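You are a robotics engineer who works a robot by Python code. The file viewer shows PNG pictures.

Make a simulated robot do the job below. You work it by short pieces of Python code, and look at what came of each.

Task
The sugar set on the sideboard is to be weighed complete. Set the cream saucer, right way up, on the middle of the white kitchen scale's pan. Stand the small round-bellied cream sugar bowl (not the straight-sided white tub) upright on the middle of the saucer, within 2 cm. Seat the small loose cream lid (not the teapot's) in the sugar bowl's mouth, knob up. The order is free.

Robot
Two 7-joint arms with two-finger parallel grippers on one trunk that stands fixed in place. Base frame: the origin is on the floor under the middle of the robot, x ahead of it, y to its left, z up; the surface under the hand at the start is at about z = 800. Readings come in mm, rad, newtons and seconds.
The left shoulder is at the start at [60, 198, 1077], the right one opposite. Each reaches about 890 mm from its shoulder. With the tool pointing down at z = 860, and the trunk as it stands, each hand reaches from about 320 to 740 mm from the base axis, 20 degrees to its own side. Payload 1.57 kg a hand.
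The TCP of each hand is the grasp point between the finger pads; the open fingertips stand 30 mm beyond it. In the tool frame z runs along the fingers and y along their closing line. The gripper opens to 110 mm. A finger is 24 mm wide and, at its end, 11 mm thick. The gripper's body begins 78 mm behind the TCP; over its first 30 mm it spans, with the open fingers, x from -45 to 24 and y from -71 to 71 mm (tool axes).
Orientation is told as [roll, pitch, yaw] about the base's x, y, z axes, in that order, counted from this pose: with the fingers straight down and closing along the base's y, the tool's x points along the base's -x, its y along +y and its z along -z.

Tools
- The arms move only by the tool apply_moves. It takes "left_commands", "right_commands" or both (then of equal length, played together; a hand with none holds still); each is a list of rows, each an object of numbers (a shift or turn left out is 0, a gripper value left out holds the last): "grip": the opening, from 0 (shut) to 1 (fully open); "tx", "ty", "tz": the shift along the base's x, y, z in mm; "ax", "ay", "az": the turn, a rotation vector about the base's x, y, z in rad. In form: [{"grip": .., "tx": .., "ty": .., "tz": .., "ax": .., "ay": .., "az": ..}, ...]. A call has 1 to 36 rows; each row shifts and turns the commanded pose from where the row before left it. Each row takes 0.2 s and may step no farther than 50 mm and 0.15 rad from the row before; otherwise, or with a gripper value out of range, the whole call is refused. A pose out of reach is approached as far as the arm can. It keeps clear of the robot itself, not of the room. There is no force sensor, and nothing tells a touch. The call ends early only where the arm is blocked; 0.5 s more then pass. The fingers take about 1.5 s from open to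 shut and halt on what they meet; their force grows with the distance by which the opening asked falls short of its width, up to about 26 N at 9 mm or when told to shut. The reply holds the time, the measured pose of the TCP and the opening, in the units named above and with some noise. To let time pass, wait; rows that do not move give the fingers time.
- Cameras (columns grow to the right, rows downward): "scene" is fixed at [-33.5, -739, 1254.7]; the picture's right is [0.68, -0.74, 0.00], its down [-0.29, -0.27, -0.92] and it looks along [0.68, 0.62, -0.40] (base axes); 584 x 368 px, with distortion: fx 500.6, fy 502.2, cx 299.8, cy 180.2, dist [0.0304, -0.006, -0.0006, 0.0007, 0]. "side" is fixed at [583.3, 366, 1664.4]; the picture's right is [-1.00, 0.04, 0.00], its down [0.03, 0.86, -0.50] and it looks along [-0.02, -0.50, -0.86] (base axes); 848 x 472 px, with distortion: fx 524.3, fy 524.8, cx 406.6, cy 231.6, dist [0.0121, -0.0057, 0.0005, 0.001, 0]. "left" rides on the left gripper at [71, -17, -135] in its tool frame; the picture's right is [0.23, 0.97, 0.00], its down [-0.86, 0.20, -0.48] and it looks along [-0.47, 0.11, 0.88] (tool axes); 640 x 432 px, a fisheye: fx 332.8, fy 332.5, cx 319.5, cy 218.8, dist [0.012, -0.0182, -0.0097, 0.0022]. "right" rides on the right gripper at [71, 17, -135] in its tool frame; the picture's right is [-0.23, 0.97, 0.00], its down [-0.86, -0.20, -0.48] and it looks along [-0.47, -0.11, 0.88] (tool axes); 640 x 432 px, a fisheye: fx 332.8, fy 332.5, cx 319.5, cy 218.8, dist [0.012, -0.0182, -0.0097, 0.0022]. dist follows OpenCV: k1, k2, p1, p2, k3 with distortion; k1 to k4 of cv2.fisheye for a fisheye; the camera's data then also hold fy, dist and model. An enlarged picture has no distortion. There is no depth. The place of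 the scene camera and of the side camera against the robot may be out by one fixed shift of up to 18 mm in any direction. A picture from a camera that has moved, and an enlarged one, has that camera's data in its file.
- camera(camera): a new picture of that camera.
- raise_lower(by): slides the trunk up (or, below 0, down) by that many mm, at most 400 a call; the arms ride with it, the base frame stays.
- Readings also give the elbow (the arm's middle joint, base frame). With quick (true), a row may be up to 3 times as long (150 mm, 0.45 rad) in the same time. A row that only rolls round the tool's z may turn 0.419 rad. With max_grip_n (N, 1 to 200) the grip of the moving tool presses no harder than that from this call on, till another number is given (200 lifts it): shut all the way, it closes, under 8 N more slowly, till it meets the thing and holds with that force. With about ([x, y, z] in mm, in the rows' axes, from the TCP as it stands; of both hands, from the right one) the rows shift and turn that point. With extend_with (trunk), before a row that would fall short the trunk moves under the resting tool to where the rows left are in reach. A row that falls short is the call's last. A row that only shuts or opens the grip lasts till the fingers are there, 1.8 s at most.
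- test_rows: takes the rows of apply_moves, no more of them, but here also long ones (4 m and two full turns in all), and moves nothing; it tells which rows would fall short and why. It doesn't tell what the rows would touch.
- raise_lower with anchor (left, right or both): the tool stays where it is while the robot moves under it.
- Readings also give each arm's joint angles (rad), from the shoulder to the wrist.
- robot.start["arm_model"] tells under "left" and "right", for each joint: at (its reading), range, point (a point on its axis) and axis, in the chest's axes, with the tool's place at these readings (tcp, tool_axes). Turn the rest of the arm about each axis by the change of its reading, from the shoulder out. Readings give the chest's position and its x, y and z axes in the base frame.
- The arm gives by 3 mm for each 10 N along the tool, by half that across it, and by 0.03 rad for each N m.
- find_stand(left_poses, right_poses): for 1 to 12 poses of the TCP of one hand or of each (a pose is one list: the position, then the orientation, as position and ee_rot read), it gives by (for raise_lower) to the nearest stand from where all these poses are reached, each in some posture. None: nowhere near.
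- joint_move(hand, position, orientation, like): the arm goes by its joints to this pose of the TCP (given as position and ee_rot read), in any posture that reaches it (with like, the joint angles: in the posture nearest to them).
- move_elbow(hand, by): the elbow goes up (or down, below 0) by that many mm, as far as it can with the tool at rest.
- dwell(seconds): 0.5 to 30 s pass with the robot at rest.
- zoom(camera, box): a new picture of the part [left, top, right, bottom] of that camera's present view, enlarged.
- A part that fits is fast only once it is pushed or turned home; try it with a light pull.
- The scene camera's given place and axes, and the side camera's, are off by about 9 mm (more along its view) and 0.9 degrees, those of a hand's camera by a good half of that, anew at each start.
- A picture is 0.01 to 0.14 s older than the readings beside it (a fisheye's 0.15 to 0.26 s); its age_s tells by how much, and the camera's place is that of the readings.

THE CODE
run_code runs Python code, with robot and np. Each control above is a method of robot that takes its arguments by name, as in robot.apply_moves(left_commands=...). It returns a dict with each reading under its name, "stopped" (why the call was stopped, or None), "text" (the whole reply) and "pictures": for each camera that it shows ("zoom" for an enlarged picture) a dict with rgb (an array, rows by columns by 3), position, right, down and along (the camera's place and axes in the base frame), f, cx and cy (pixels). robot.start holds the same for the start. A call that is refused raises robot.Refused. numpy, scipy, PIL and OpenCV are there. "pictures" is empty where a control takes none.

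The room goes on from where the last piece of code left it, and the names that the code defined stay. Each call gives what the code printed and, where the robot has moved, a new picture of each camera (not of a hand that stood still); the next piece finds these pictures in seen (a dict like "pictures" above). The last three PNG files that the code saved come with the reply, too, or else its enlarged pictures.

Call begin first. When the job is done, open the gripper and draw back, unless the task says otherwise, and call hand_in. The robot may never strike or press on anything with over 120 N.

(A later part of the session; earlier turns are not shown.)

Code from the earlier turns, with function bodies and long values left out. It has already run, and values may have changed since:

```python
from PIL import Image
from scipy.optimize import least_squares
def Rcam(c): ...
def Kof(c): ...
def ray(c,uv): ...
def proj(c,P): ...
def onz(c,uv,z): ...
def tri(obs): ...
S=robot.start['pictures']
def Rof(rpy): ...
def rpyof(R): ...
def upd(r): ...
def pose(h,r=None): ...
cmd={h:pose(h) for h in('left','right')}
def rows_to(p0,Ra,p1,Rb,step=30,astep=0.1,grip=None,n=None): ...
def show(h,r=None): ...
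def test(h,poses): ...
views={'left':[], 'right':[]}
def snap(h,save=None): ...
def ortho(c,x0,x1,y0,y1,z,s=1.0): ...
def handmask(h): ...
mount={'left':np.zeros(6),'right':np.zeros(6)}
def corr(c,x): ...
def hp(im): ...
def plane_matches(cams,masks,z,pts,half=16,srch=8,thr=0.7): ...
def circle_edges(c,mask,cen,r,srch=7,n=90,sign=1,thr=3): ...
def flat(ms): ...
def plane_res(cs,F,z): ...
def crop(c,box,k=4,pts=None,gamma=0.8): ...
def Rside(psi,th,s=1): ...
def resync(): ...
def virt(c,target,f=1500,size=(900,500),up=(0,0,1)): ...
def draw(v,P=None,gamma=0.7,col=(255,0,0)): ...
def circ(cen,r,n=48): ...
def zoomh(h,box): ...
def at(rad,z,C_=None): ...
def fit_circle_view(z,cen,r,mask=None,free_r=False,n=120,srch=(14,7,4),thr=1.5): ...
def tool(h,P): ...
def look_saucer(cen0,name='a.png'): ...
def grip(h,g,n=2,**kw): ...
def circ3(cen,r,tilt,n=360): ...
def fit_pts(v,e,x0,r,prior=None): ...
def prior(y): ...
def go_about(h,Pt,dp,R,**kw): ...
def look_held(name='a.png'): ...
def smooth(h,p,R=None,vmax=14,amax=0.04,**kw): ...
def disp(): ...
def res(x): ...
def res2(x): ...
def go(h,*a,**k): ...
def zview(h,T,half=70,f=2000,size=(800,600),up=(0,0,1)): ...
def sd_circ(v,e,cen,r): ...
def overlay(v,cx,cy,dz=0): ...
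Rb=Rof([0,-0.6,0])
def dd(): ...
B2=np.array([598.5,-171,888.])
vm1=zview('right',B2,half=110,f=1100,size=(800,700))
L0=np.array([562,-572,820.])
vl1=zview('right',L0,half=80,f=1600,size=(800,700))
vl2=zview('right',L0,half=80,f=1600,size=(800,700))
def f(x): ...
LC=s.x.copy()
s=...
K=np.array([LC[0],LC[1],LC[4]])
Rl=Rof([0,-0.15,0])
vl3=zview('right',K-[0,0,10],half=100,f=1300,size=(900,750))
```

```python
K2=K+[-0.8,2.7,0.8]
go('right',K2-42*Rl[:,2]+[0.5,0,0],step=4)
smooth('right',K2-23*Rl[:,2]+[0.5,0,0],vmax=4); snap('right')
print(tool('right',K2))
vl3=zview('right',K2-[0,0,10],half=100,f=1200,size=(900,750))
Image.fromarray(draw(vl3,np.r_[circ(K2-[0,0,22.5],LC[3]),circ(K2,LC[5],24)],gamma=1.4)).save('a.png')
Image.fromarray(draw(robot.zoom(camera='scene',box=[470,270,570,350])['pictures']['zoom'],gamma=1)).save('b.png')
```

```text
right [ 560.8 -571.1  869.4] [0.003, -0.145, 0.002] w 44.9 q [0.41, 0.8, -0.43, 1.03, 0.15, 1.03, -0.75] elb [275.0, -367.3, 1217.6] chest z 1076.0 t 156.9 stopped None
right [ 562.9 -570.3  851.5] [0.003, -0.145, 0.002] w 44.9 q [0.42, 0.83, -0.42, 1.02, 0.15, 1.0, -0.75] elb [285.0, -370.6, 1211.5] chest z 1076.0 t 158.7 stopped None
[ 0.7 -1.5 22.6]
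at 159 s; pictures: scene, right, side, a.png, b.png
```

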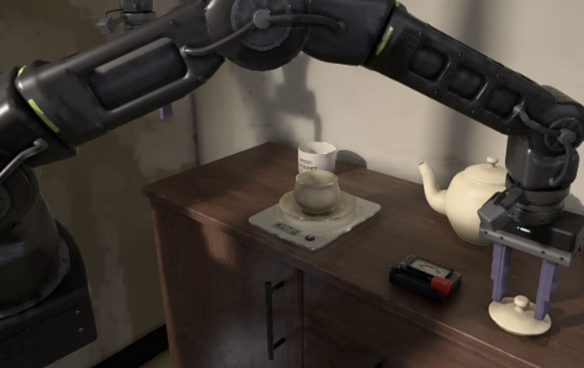

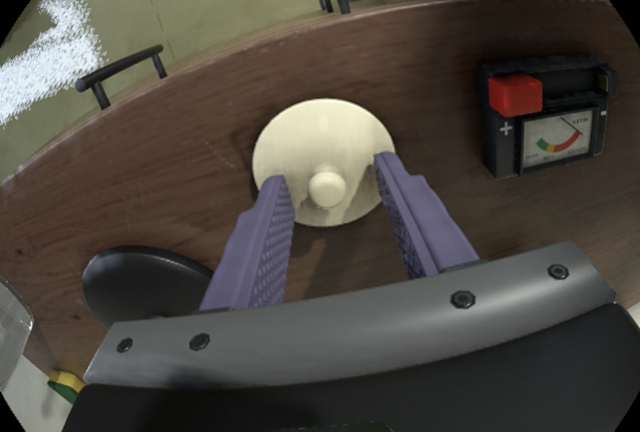

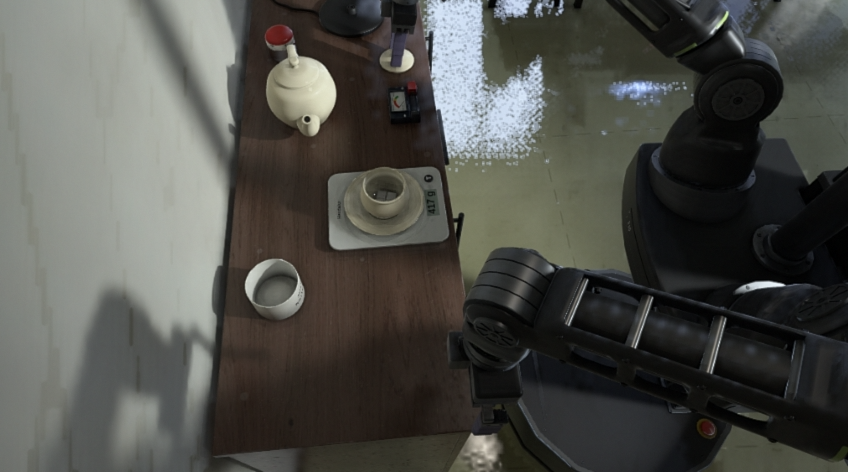

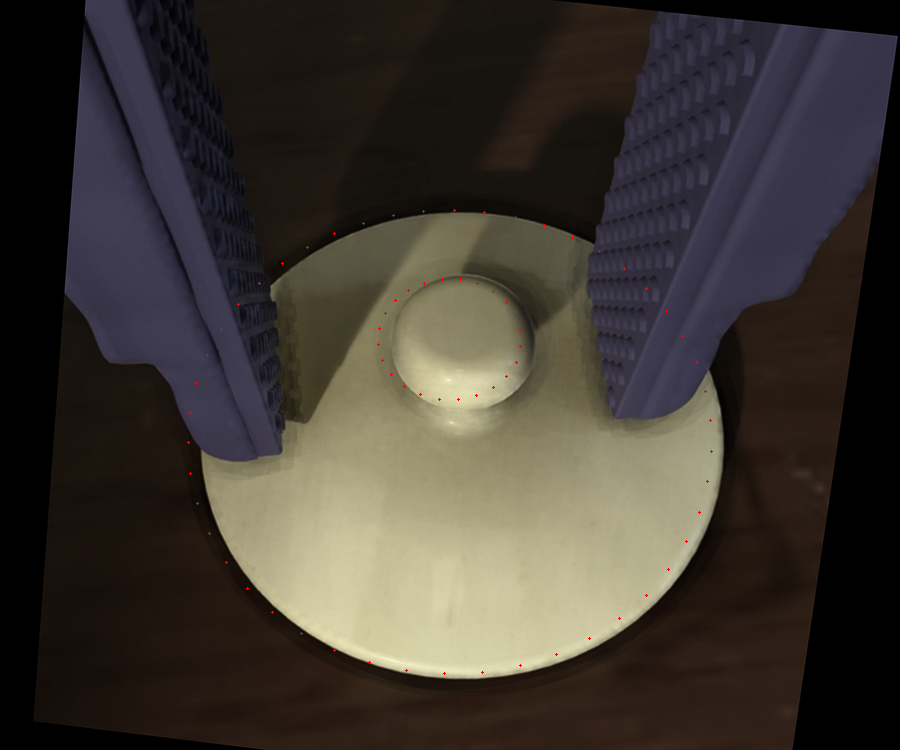

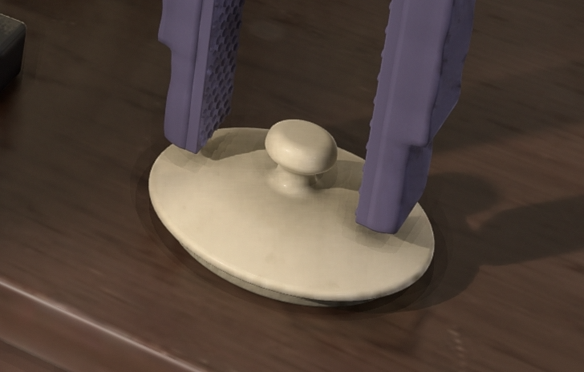

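```python
go('right',cmd['right'][0]+[0,-3,0],step=1.5)
rows=[{'grip':g/110} for g in(38,32,27,23,19,15,11,7)]+[{'grip':0.},{'tx':0.},{'tx':0.}]
upd(robot.apply_moves(right_commands=rows)); show('right')
c0=snap('right'); pl,Rlg=pose('right')
a=draw(robot.zoom(camera='scene',box=[470,260,570,350])['pictures']['zoom'],gamma=1)
smooth('right',cmd['right'][0]+[0,0,25],vmax=5); c1=snap('right')
b=draw(robot.zoom(camera='scene',box=[470,250,570,340])['pictures']['zoom'],gamma=1)
Image.fromarray(np.hstack([crop(c0,(230,80,430,250),4,gamma=1.3),crop(c1,(230,80,430,250),4,gamma=1.3)])).save('a.png')
Image.fromarray(np.hstack([a,b])).save('b.png')
```

```text
right [ 561.3 -573.7  850.7] [0.003, -0.145, 0.004] w 44.9 q [0.43, 0.83, -0.42, 1.01, 0.16, 1.01, -0.76] elb [281.5, -369.9, 1208.5] chest z 1076.0 t 159.8 stopped None
right [ 561.4 -574.1  851.1] [0.002, -0.142, 0.005] w 18.7 q [0.43, 0.84, -0.42, 1.0, 0.15, 1.01, -0.76] elb [282.4, -372.6, 1204.8] chest z 1076.0 t 163.2 stopped None
right [ 562.6 -573.7  876.9] [0.004, -0.142, 0.005] w 18.7 q [0.39, 0.81, -0.46, 0.99, 0.18, 1.06, -0.76] elb [280.0, -364.9, 1220.1] chest z 1076.9 t 165.8 stopped None
at 166 s; pictures: scene, right, side, a.png, b.png
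```

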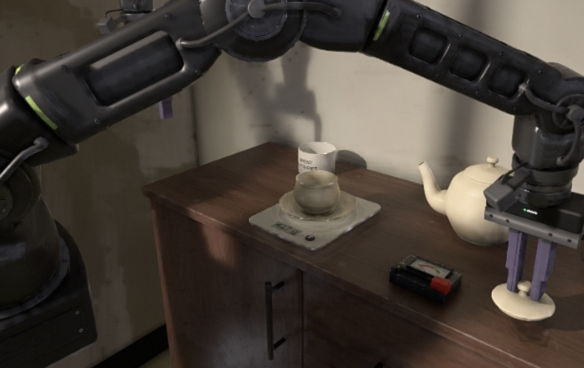

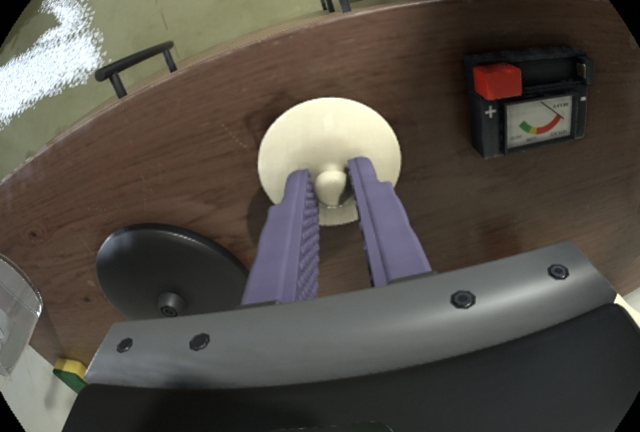

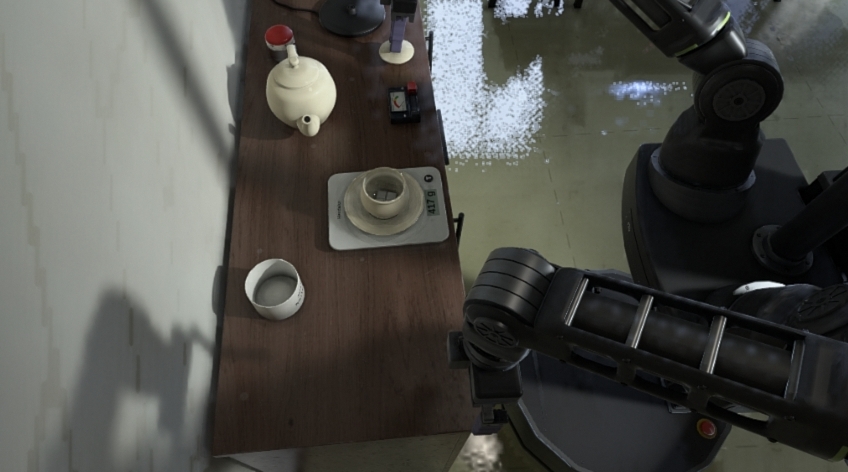

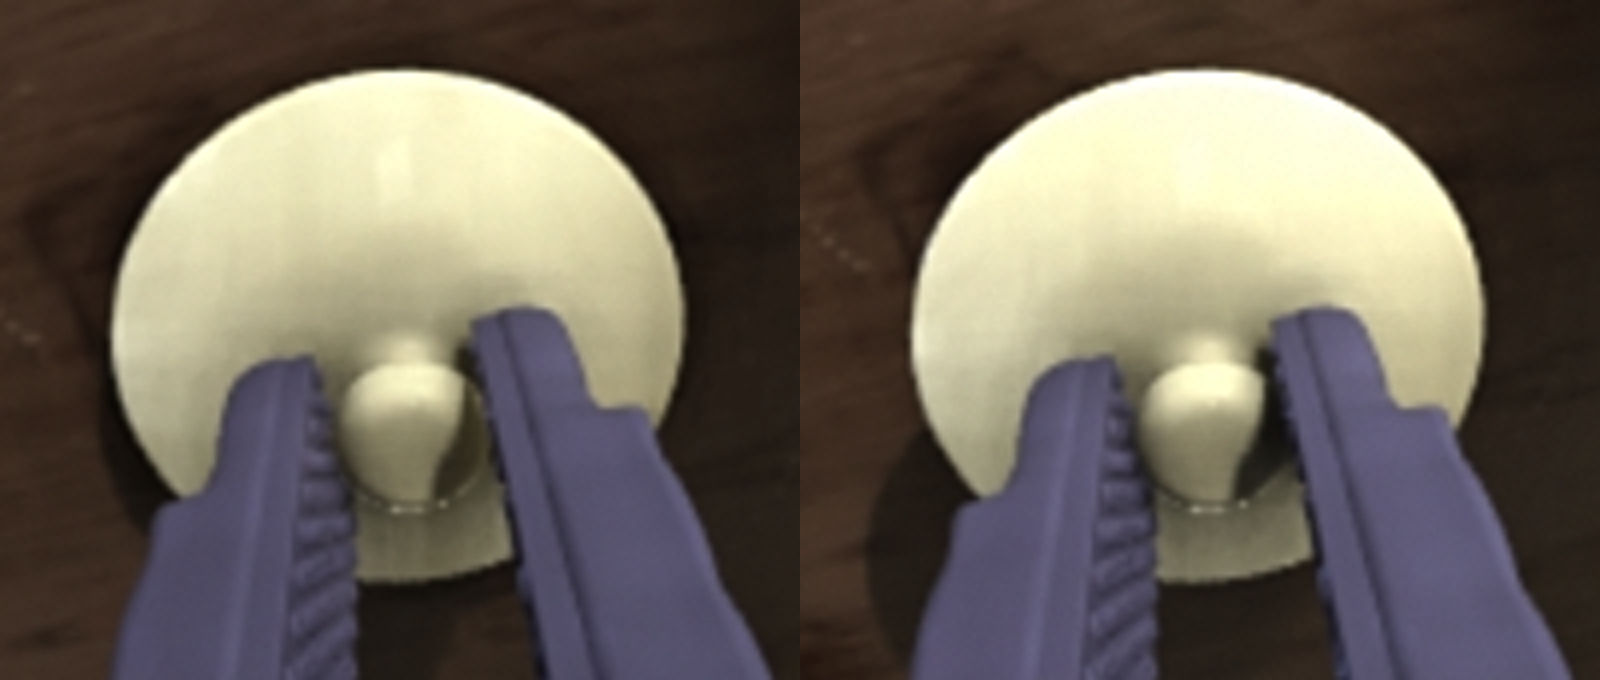

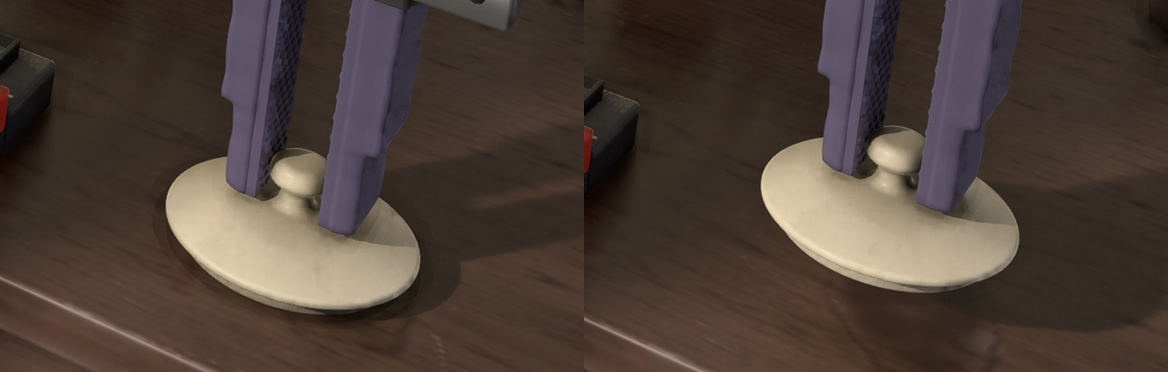

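```python
test('right',[([555,-530,975],Rl),([591,-171,975],Rl),([591,-171,930],Rl),([570,-171,1000],Rl)])
smooth('right',[555,-530,975],vmax=14)
smooth('right',[591,-171,975],vmax=18)
c=snap('right'); p,R=pose('right')
lt=(np.array([564.8,-574.0,806.3])-pl)@Rlg; le=p+R@lt; print('lid edge centre',le)
vq=zview('right',np.array([598,-170,905.]),half=120,f=1100,size=(1000,900))
Image.fromarray(draw(vq,np.r_[circ(le,39.5),circ([598.2,-170.1,884.5],40.2)],gamma=1)).save('a.png')
Image.fromarray(draw(robot.zoom(camera='scene',box=[255,125,385,235])['pictures']['zoom'],gamma=.8)).save('b.png')
```

```text
every row is in reach
right [ 555.1 -530.6  974.7] [0.004, -0.142, 0.004] w 18.7 q [0.22, 0.59, -0.5, 1.13, 0.08, 1.16, -0.66] elb [249.3, -335.7, 1282.0] chest z 1076.9 t 168.9 stopped None
right [ 591.6 -171.   975.7] [0.002, -0.142, 0.005] w 18.7 q [-0.5, 0.57, -0.49, 1.53, -0.12, 0.98, 0.13] elb [238.1, -209.1, 1328.1] chest z 1076.4 t 176.1 stopped None
lid edge centre [ 595.  -170.9  930.9]
at 177 s; pictures: scene, right, side, a.png, b.png
```

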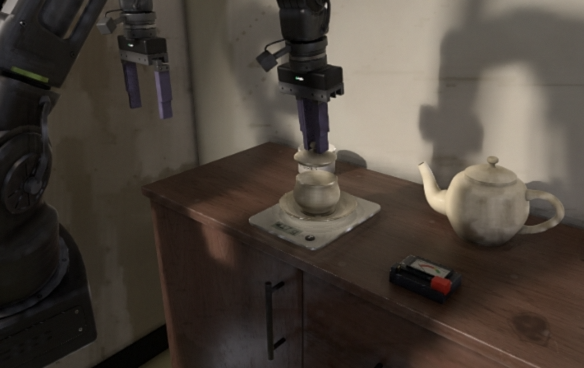

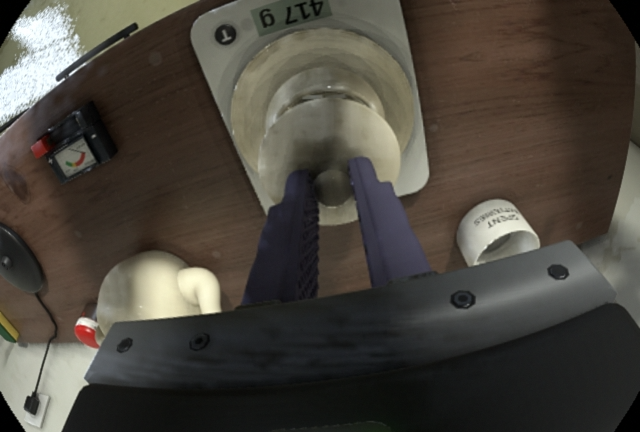

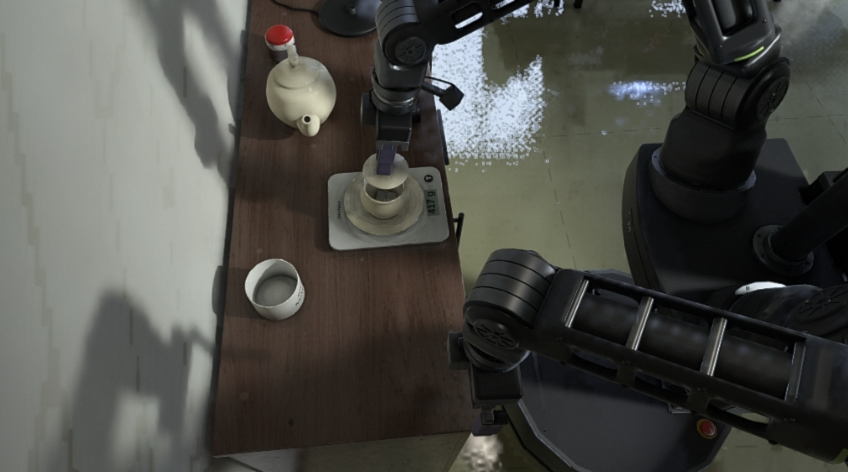

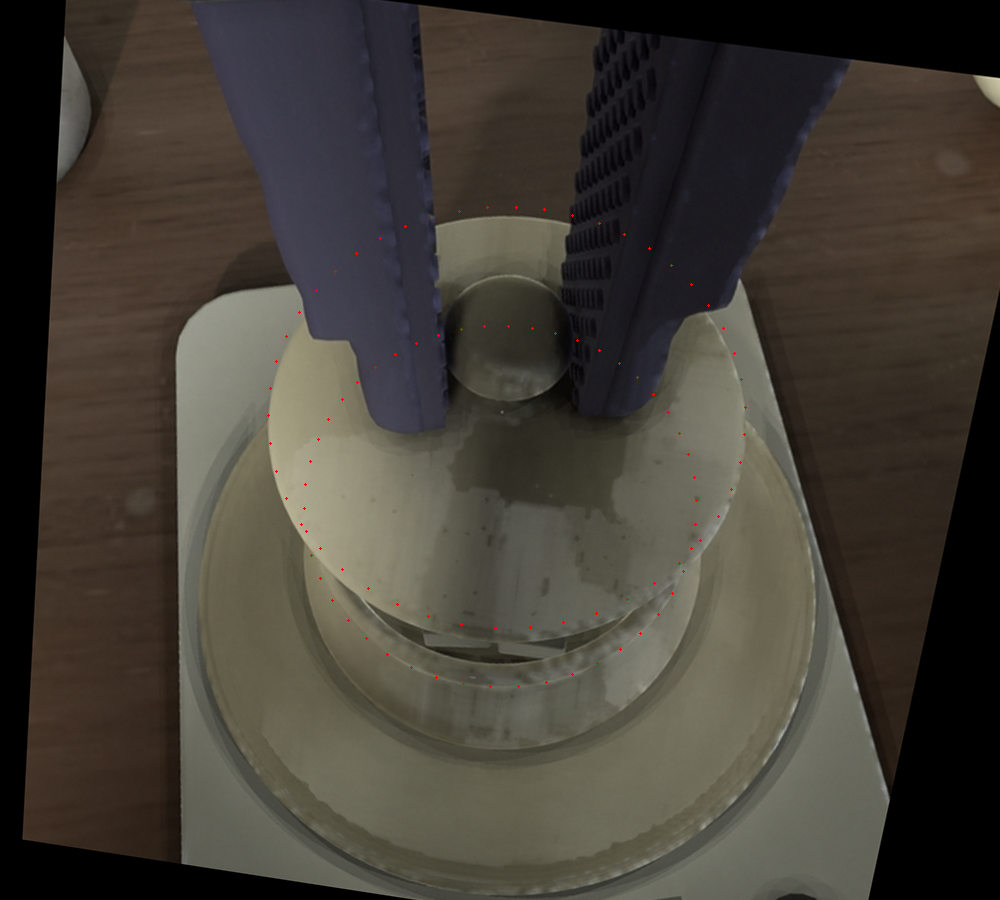

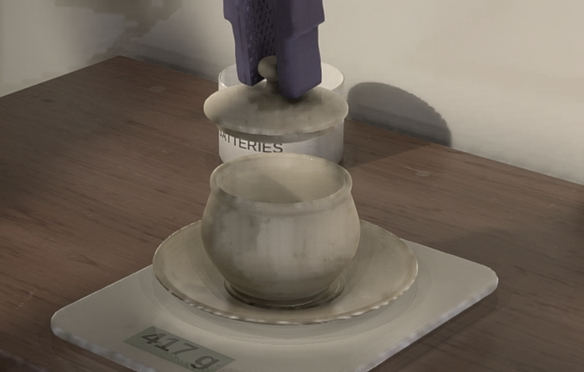

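```python
smooth('right',cmd['right'][0]+[5,0.4,-32],vmax=6)
c=snap('right'); p,R=pose('right'); le=p+R@lt; print('lid edge centre',le)
vq=zview('right',np.array([598,-170,890.]),half=110,f=1300,size=(1000,800))
Image.fromarray(draw(vq,gamma=1)).save('a.png')
def fixed2():
    a=virt(robot.zoom(camera='scene',box=[280,155,355,205])['pictures']['zoom'],onz(S['scene'],(317,180),885),f=6000,size=(800,560))
    b=virt(robot.zoom(camera='side',box=[345,155,425,215])['pictures']['zoom'],onz(S['side'],(383,184),885),f=6000,size=(800,560))
    Image.fromarray(np.hstack([draw(a,gamma=.8),draw(b,gamma=.8)])).save('b.png'); return a,b
fa,fb=fixed2()
```

```text
right [ 597.3 -169.2  942.3] [0.002, -0.142, 0.005] w 18.7 q [-0.47, 0.63, -0.47, 1.54, -0.1, 0.91, 0.12] elb [254.4, -202.2, 1321.1] chest z 1076.4 t 178.8 stopped None
lid edge centre [ 600.7 -169.1  897.5]
at 179 s; pictures: scene, right, side, a.png, b.png
```

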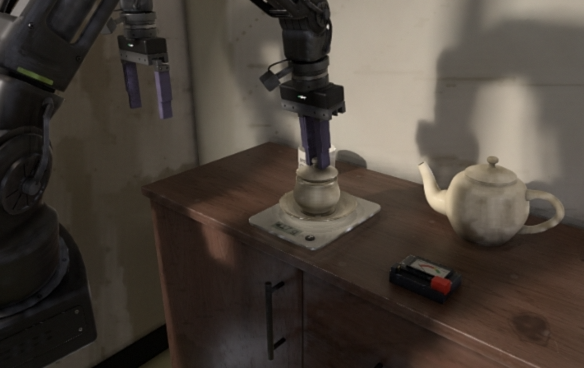

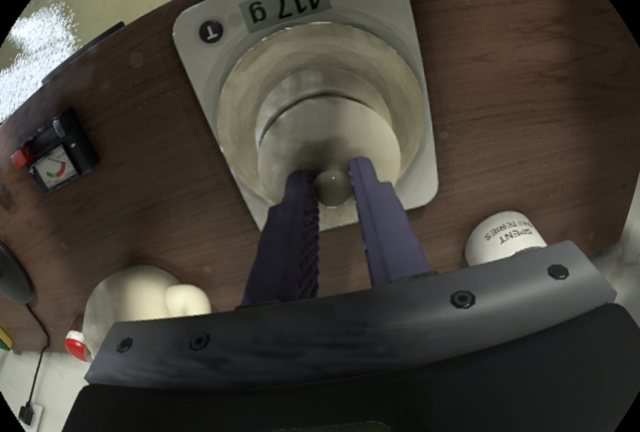

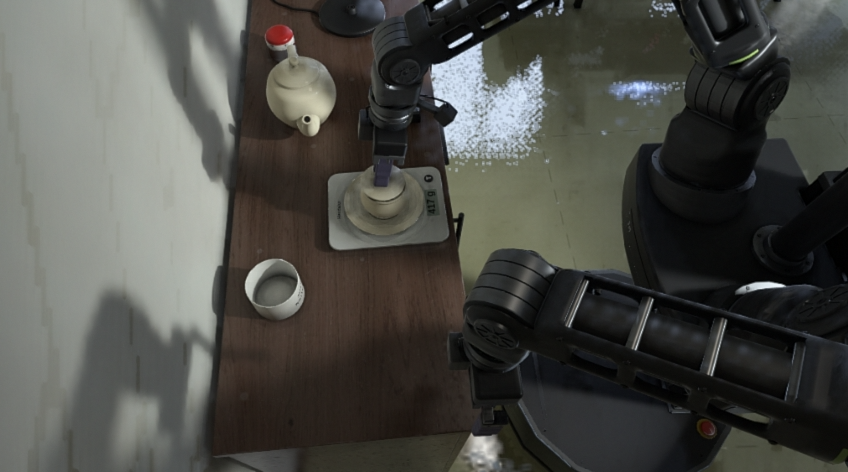

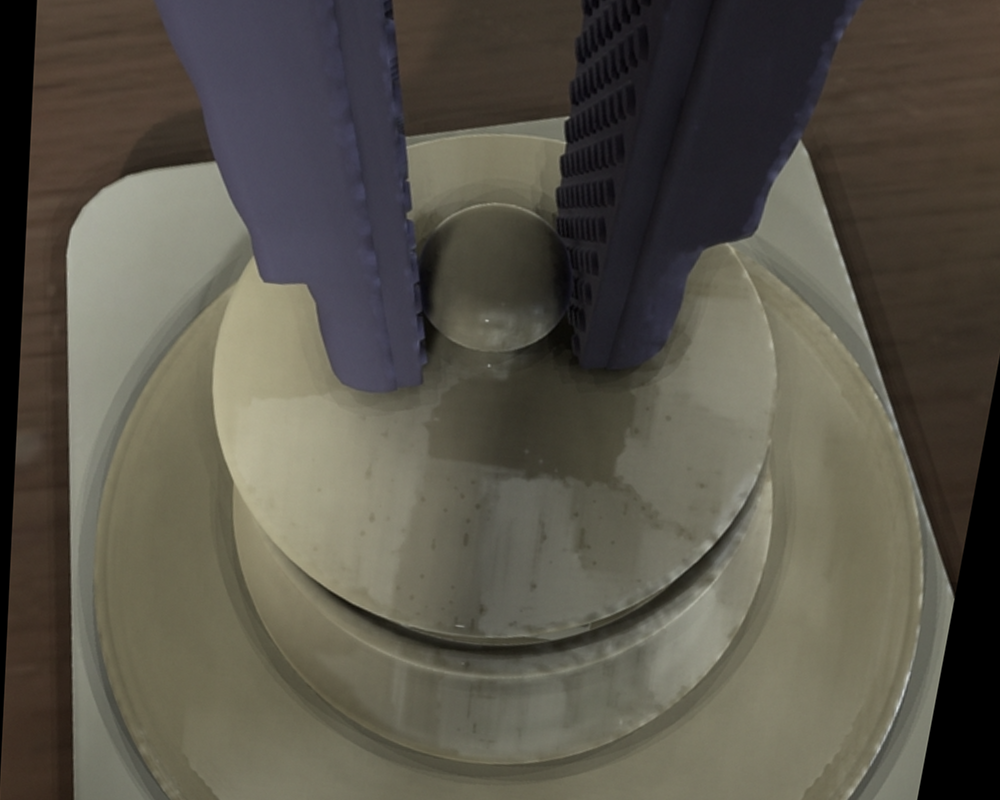

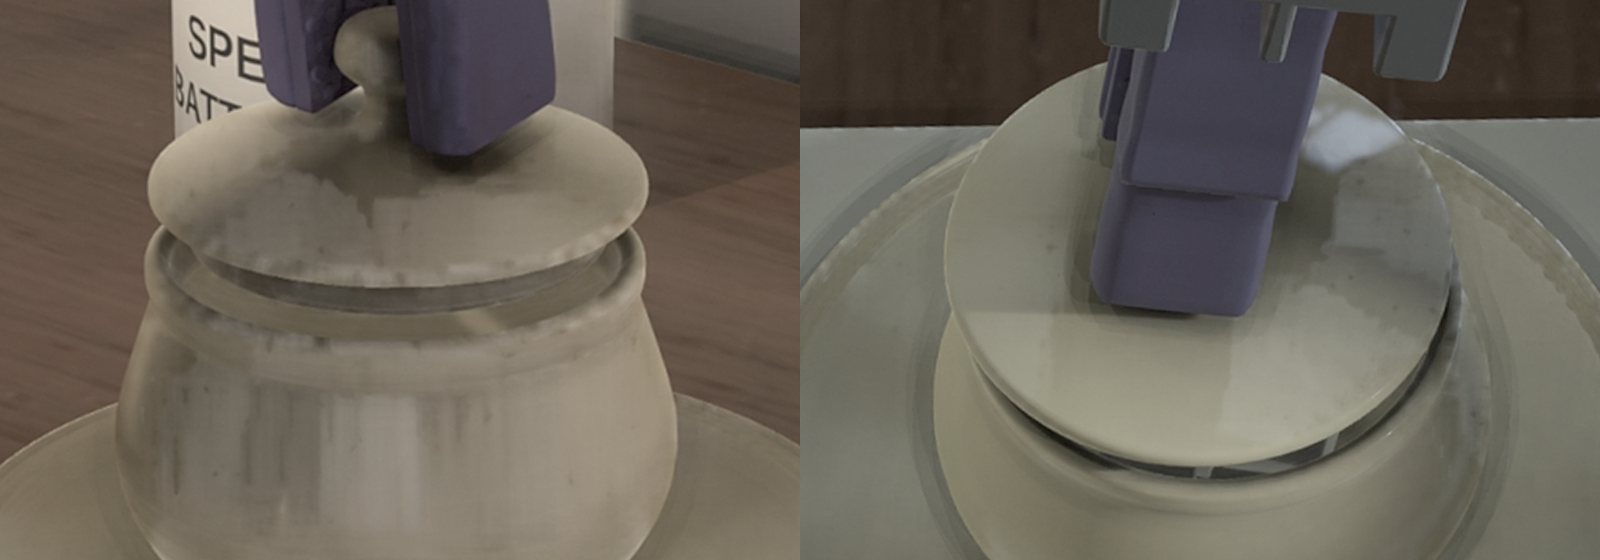

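```python
go('right',cmd['right'][0]+[-1.8,-1.2,-2],step=1.5)
fa,fb=fixed2(); top=np.hstack([draw(fa,gamma=.8),draw(fb,gamma=.8)])
Image.fromarray(top).save('a.png')
```

```text
right [ 594.8 -173.3  940.7] [0.002, -0.142, 0.005] w 18.7 q [-0.47, 0.63, -0.48, 1.55, -0.11, 0.9, 0.12] elb [255.2, -205.3, 1320.1] chest z 1076.4 t 180.0 stopped None
at 180 s; pictures: scene, side, b.png, a.png
```

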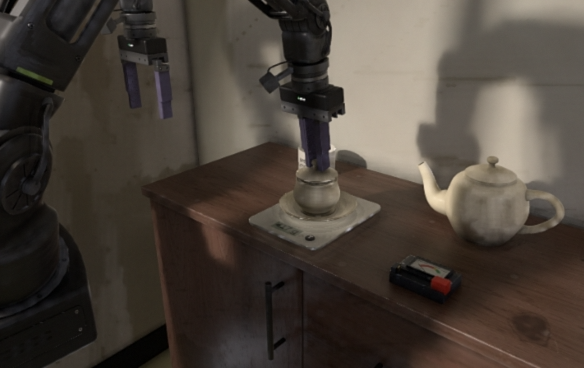

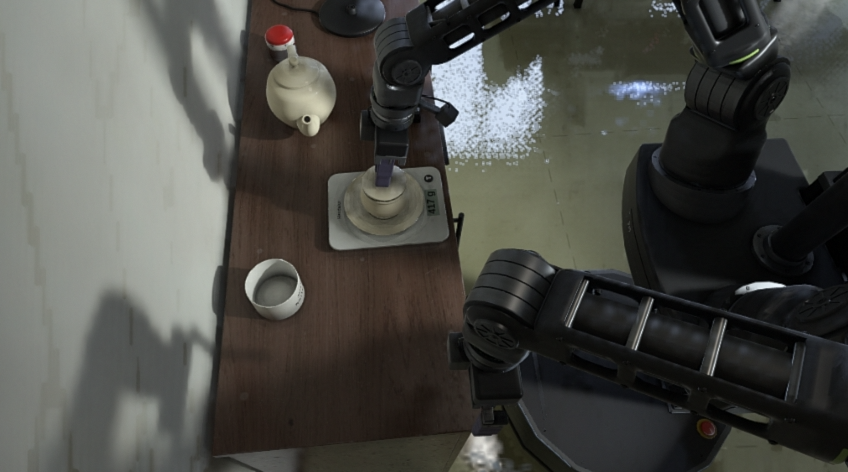

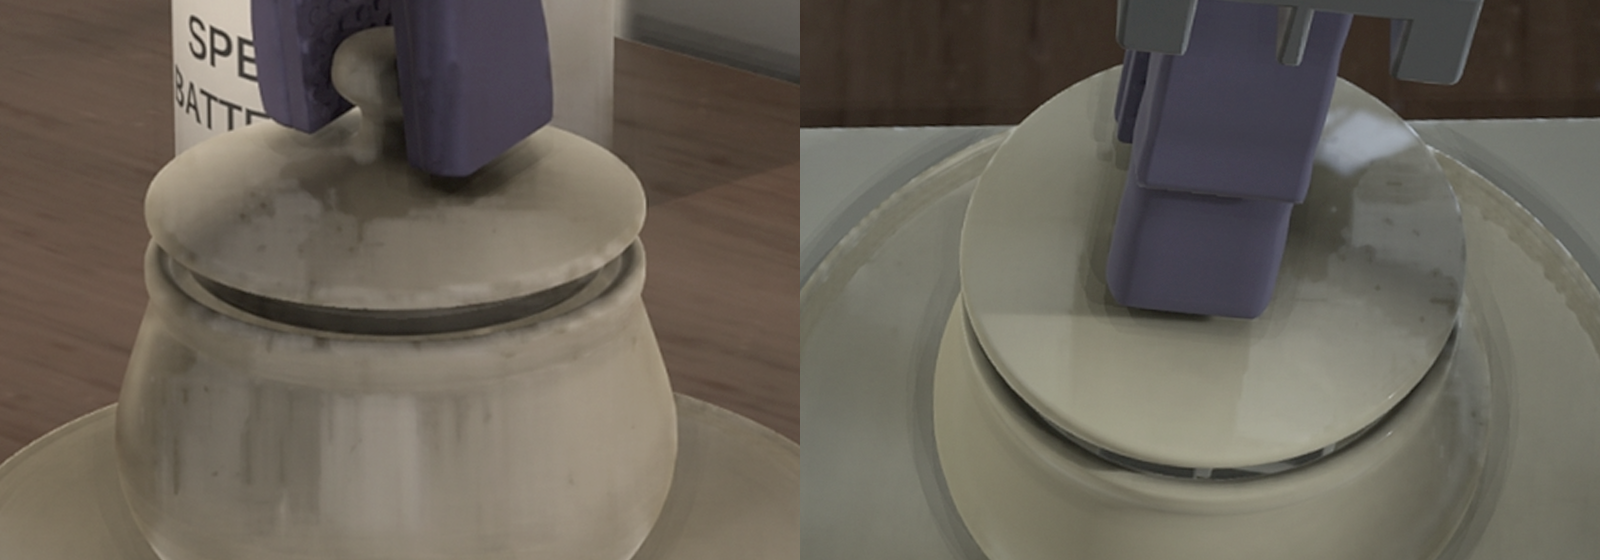

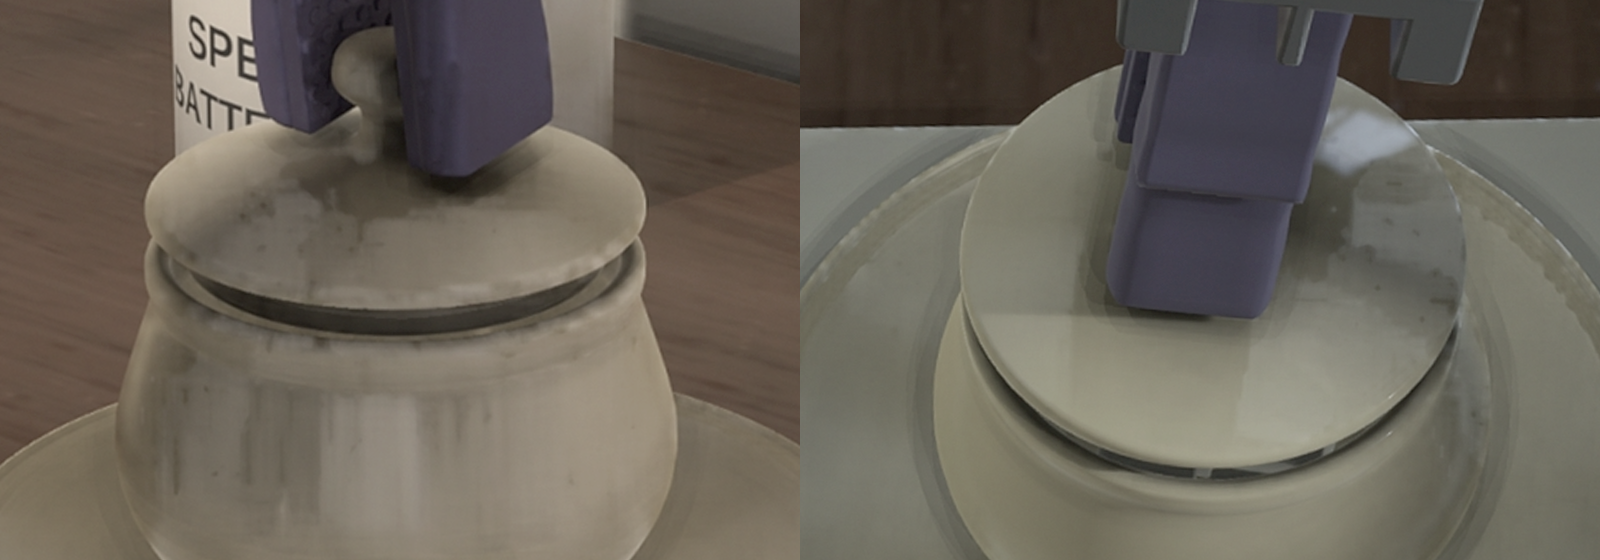

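```python
go('right',cmd['right'][0]+[0,0,-5],step=1); robot.dwell(seconds=0.8)
Image.fromarray(dd()).save('a.png'); fa,fb=fixed2()
```

```text
right [ 594.6 -171.6  936.3] [0.002, -0.142, 0.005] w 18.7 q [-0.46, 0.63, -0.48, 1.56, -0.11, 0.89, 0.12] elb [249.6, -200.6, 1321.4] chest z 1076.4 t 181.1 stopped None
at 182 s; pictures: scene, right, side, a.png, b.png
```

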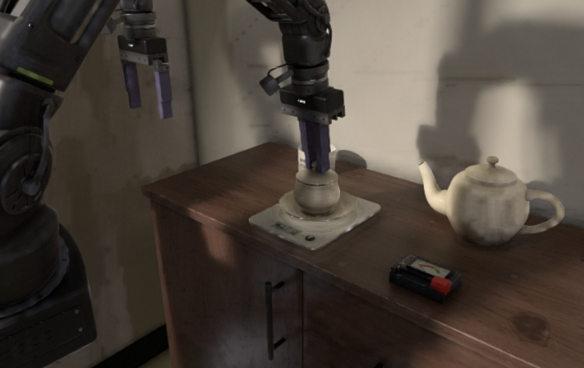

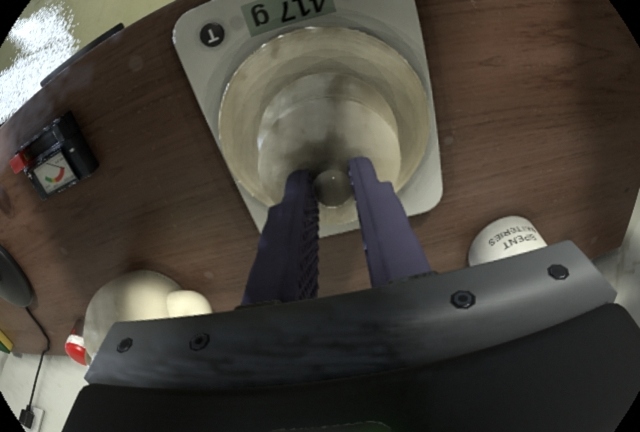

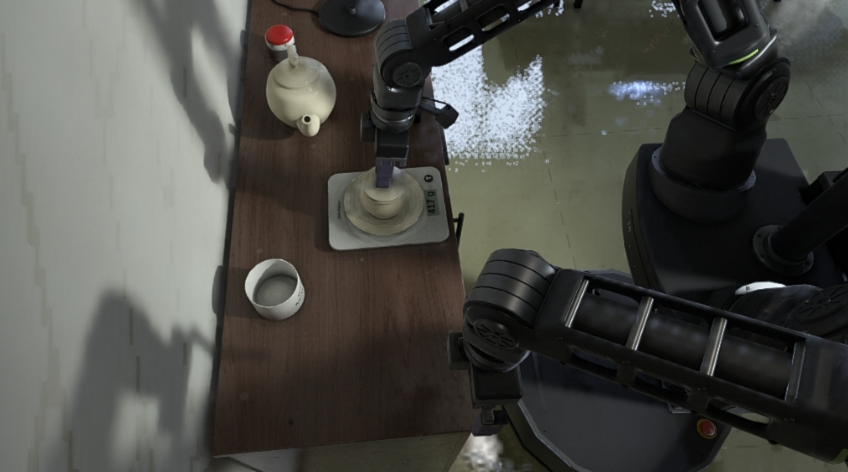

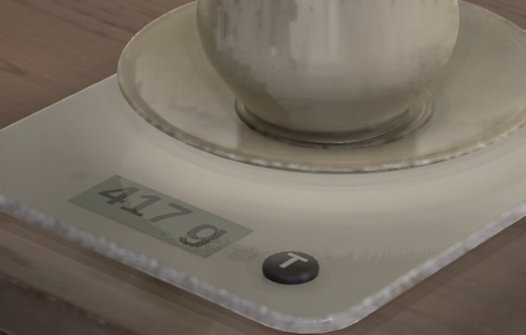

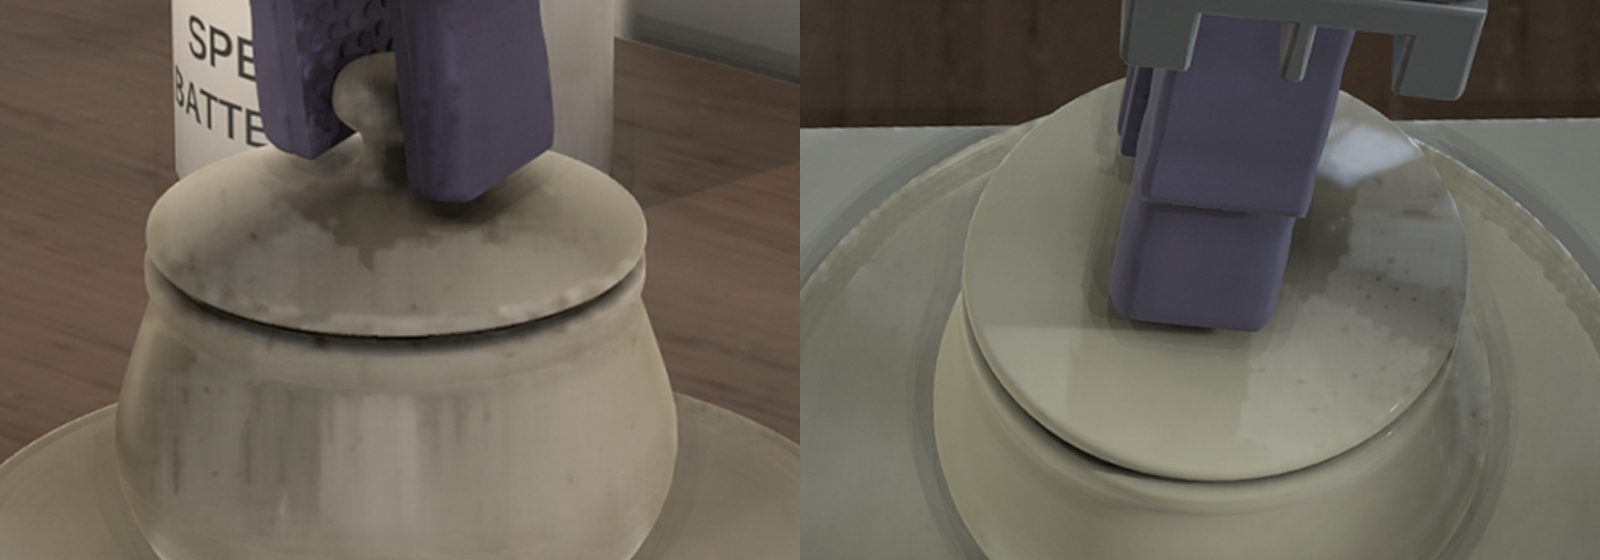

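```python
go('right',cmd['right'][0]+[0,0,-2.2],step=0.7); robot.dwell(seconds=0.8)
Image.fromarray(dd()).save('a.png'); fa,fb=fixed2()
```

```text
right [ 596.2 -170.9  933. ] [0.002, -0.142, 0.005] w 18.7 q [-0.46, 0.64, -0.47, 1.56, -0.1, 0.88, 0.12] elb [252.0, -206.2, 1320.5] chest z 1076.4 t 182.9 stopped None
at 184 s; pictures: scene, side, a.png, b.png
```

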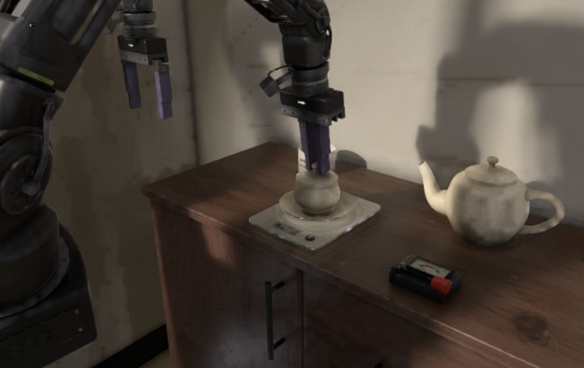

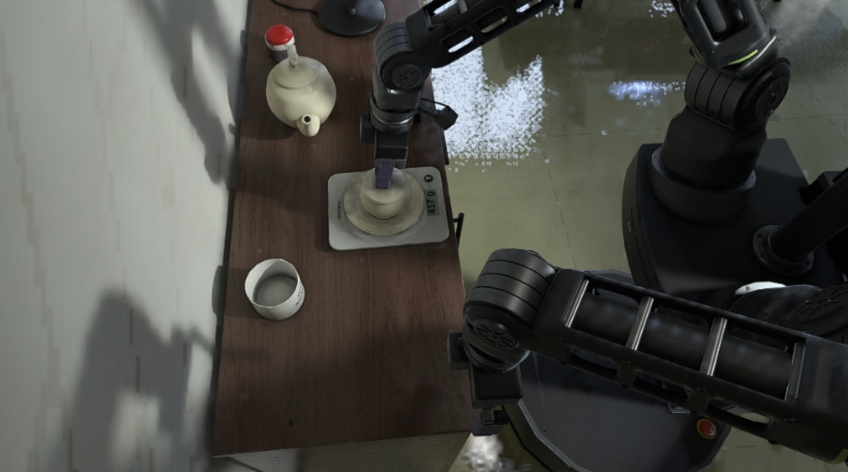

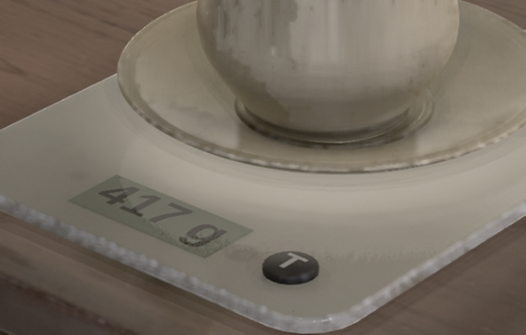

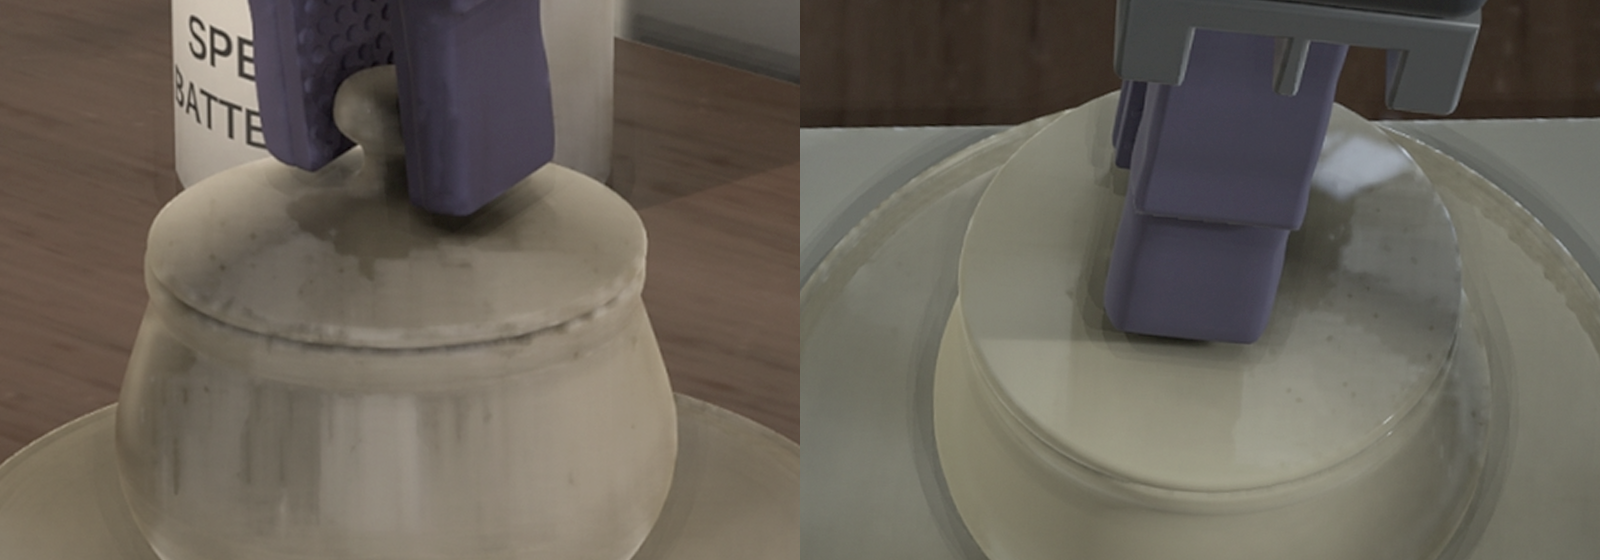

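```python
go('right',cmd['right'][0]+[0,0,-1.1],step=0.6); robot.dwell(seconds=0.8)
Image.fromarray(dd()).save('a.png'); fa,fb=fixed2()
```

```text
right [ 595.8 -170.5  932.6] [0.002, -0.144, 0.005] w 18.7 q [-0.46, 0.64, -0.47, 1.56, -0.1, 0.88, 0.12] elb [252.0, -206.2, 1320.5] chest z 1076.4 t 184.2 stopped None
at 185 s; pictures: scene, side, a.png, b.png
```

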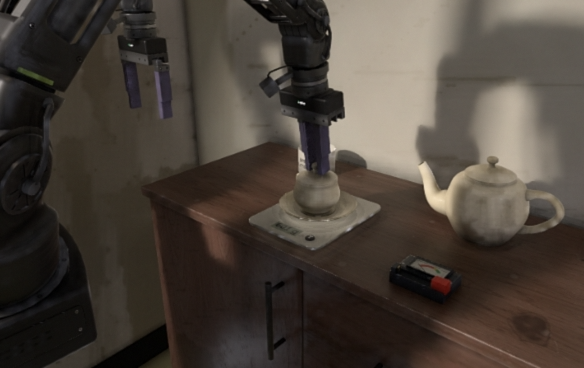

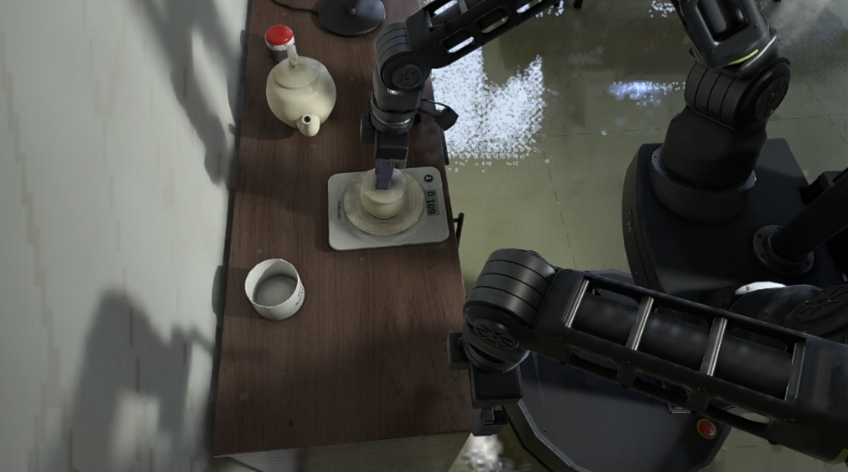

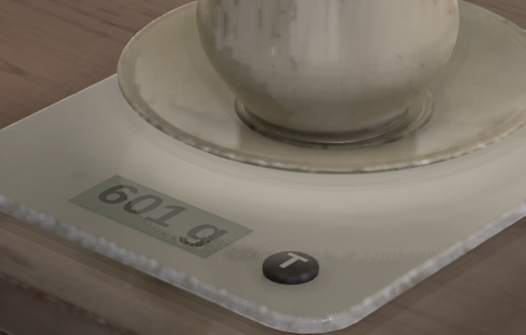

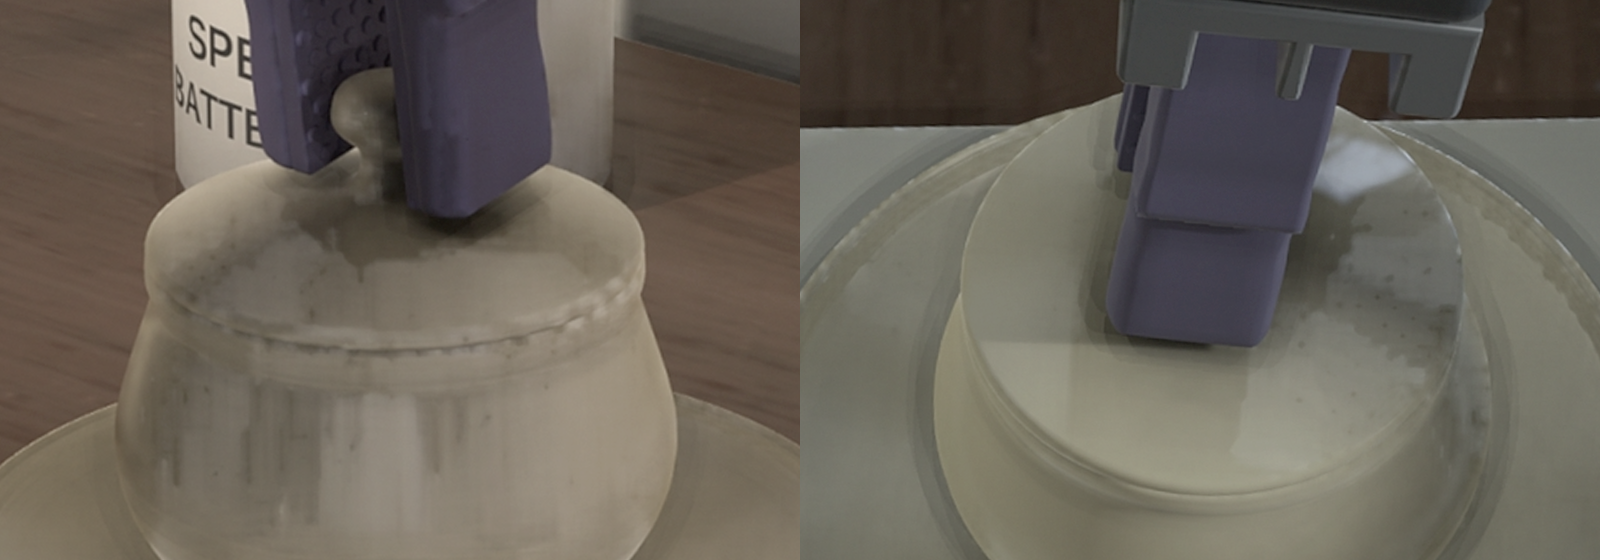

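```python
rows=[{'grip':g/110} for g in(10,14,18,22,26,32,40,50)]+[{'tx':0.},{'tx':0.}]
upd(robot.apply_moves(right_commands=rows)); show('right')
smooth('right',cmd['right'][0]-50*Rl[:,2],vmax=8)
go('right',[520,-175,1000],[0,-0.15,0],step=15,grip=1.0); robot.dwell(seconds=1.5); c=snap('right')
vq=zview('right',np.array([595,-171,850.]),half=120,f=1100,size=(900,850))
Image.fromarray(draw(vq,gamma=1)).save('a.png')
go('right',[470,-350,1030],[0,0,0]); robot.dwell(seconds=2)
Image.fromarray(draw(robot.zoom(camera='scene',box=[240,150,395,258])['pictures']['zoom'],gamma=.8)).save('b.png')
zf=robot.zoom(camera='side',box=[315,150,460,260])['pictures']['zoom']
Image.fromarray(draw(zf,gamma=.8)).save('c.png')
```

```text
right [ 594.  -171.4  931.7] [0.008, -0.143, 0.005] w 50.3 q [-0.46, 0.64, -0.47, 1.56, -0.1, 0.88, 0.11] elb [255.1, -205.5, 1317.0] chest z 1076.4 t 188.4 stopped None
right [ 588.5 -171.8  982.6] [0.008, -0.145, 0.003] w 50.3 q [-0.5, 0.55, -0.48, 1.54, -0.13, 0.99, 0.13] elb [234.2, -212.5, 1334.8] chest z 1076.4 t 190.8 stopped None
right [ 520.3 -175.   999. ] [0.001, -0.14, 0.006] w 110.1 q [-0.62, 0.33, -0.52, 1.8, -0.24, 0.96, 0.24] elb [178.1, -235.1, 1360.9] chest z 1076.4 t 192.2 stopped None
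right [ 471.6 -350.7 1031.4] [0.003, 0.001, 0.003] w 110.1 q [-0.37, 0.19, -0.62, 1.7, -0.24, 1.22, -0.17] elb [149.8, -290.4, 1358.1] chest z 1076.4 t 196.5 stopped None
at 199 s; pictures: scene, right, side, a.png, b.png, c.png
```

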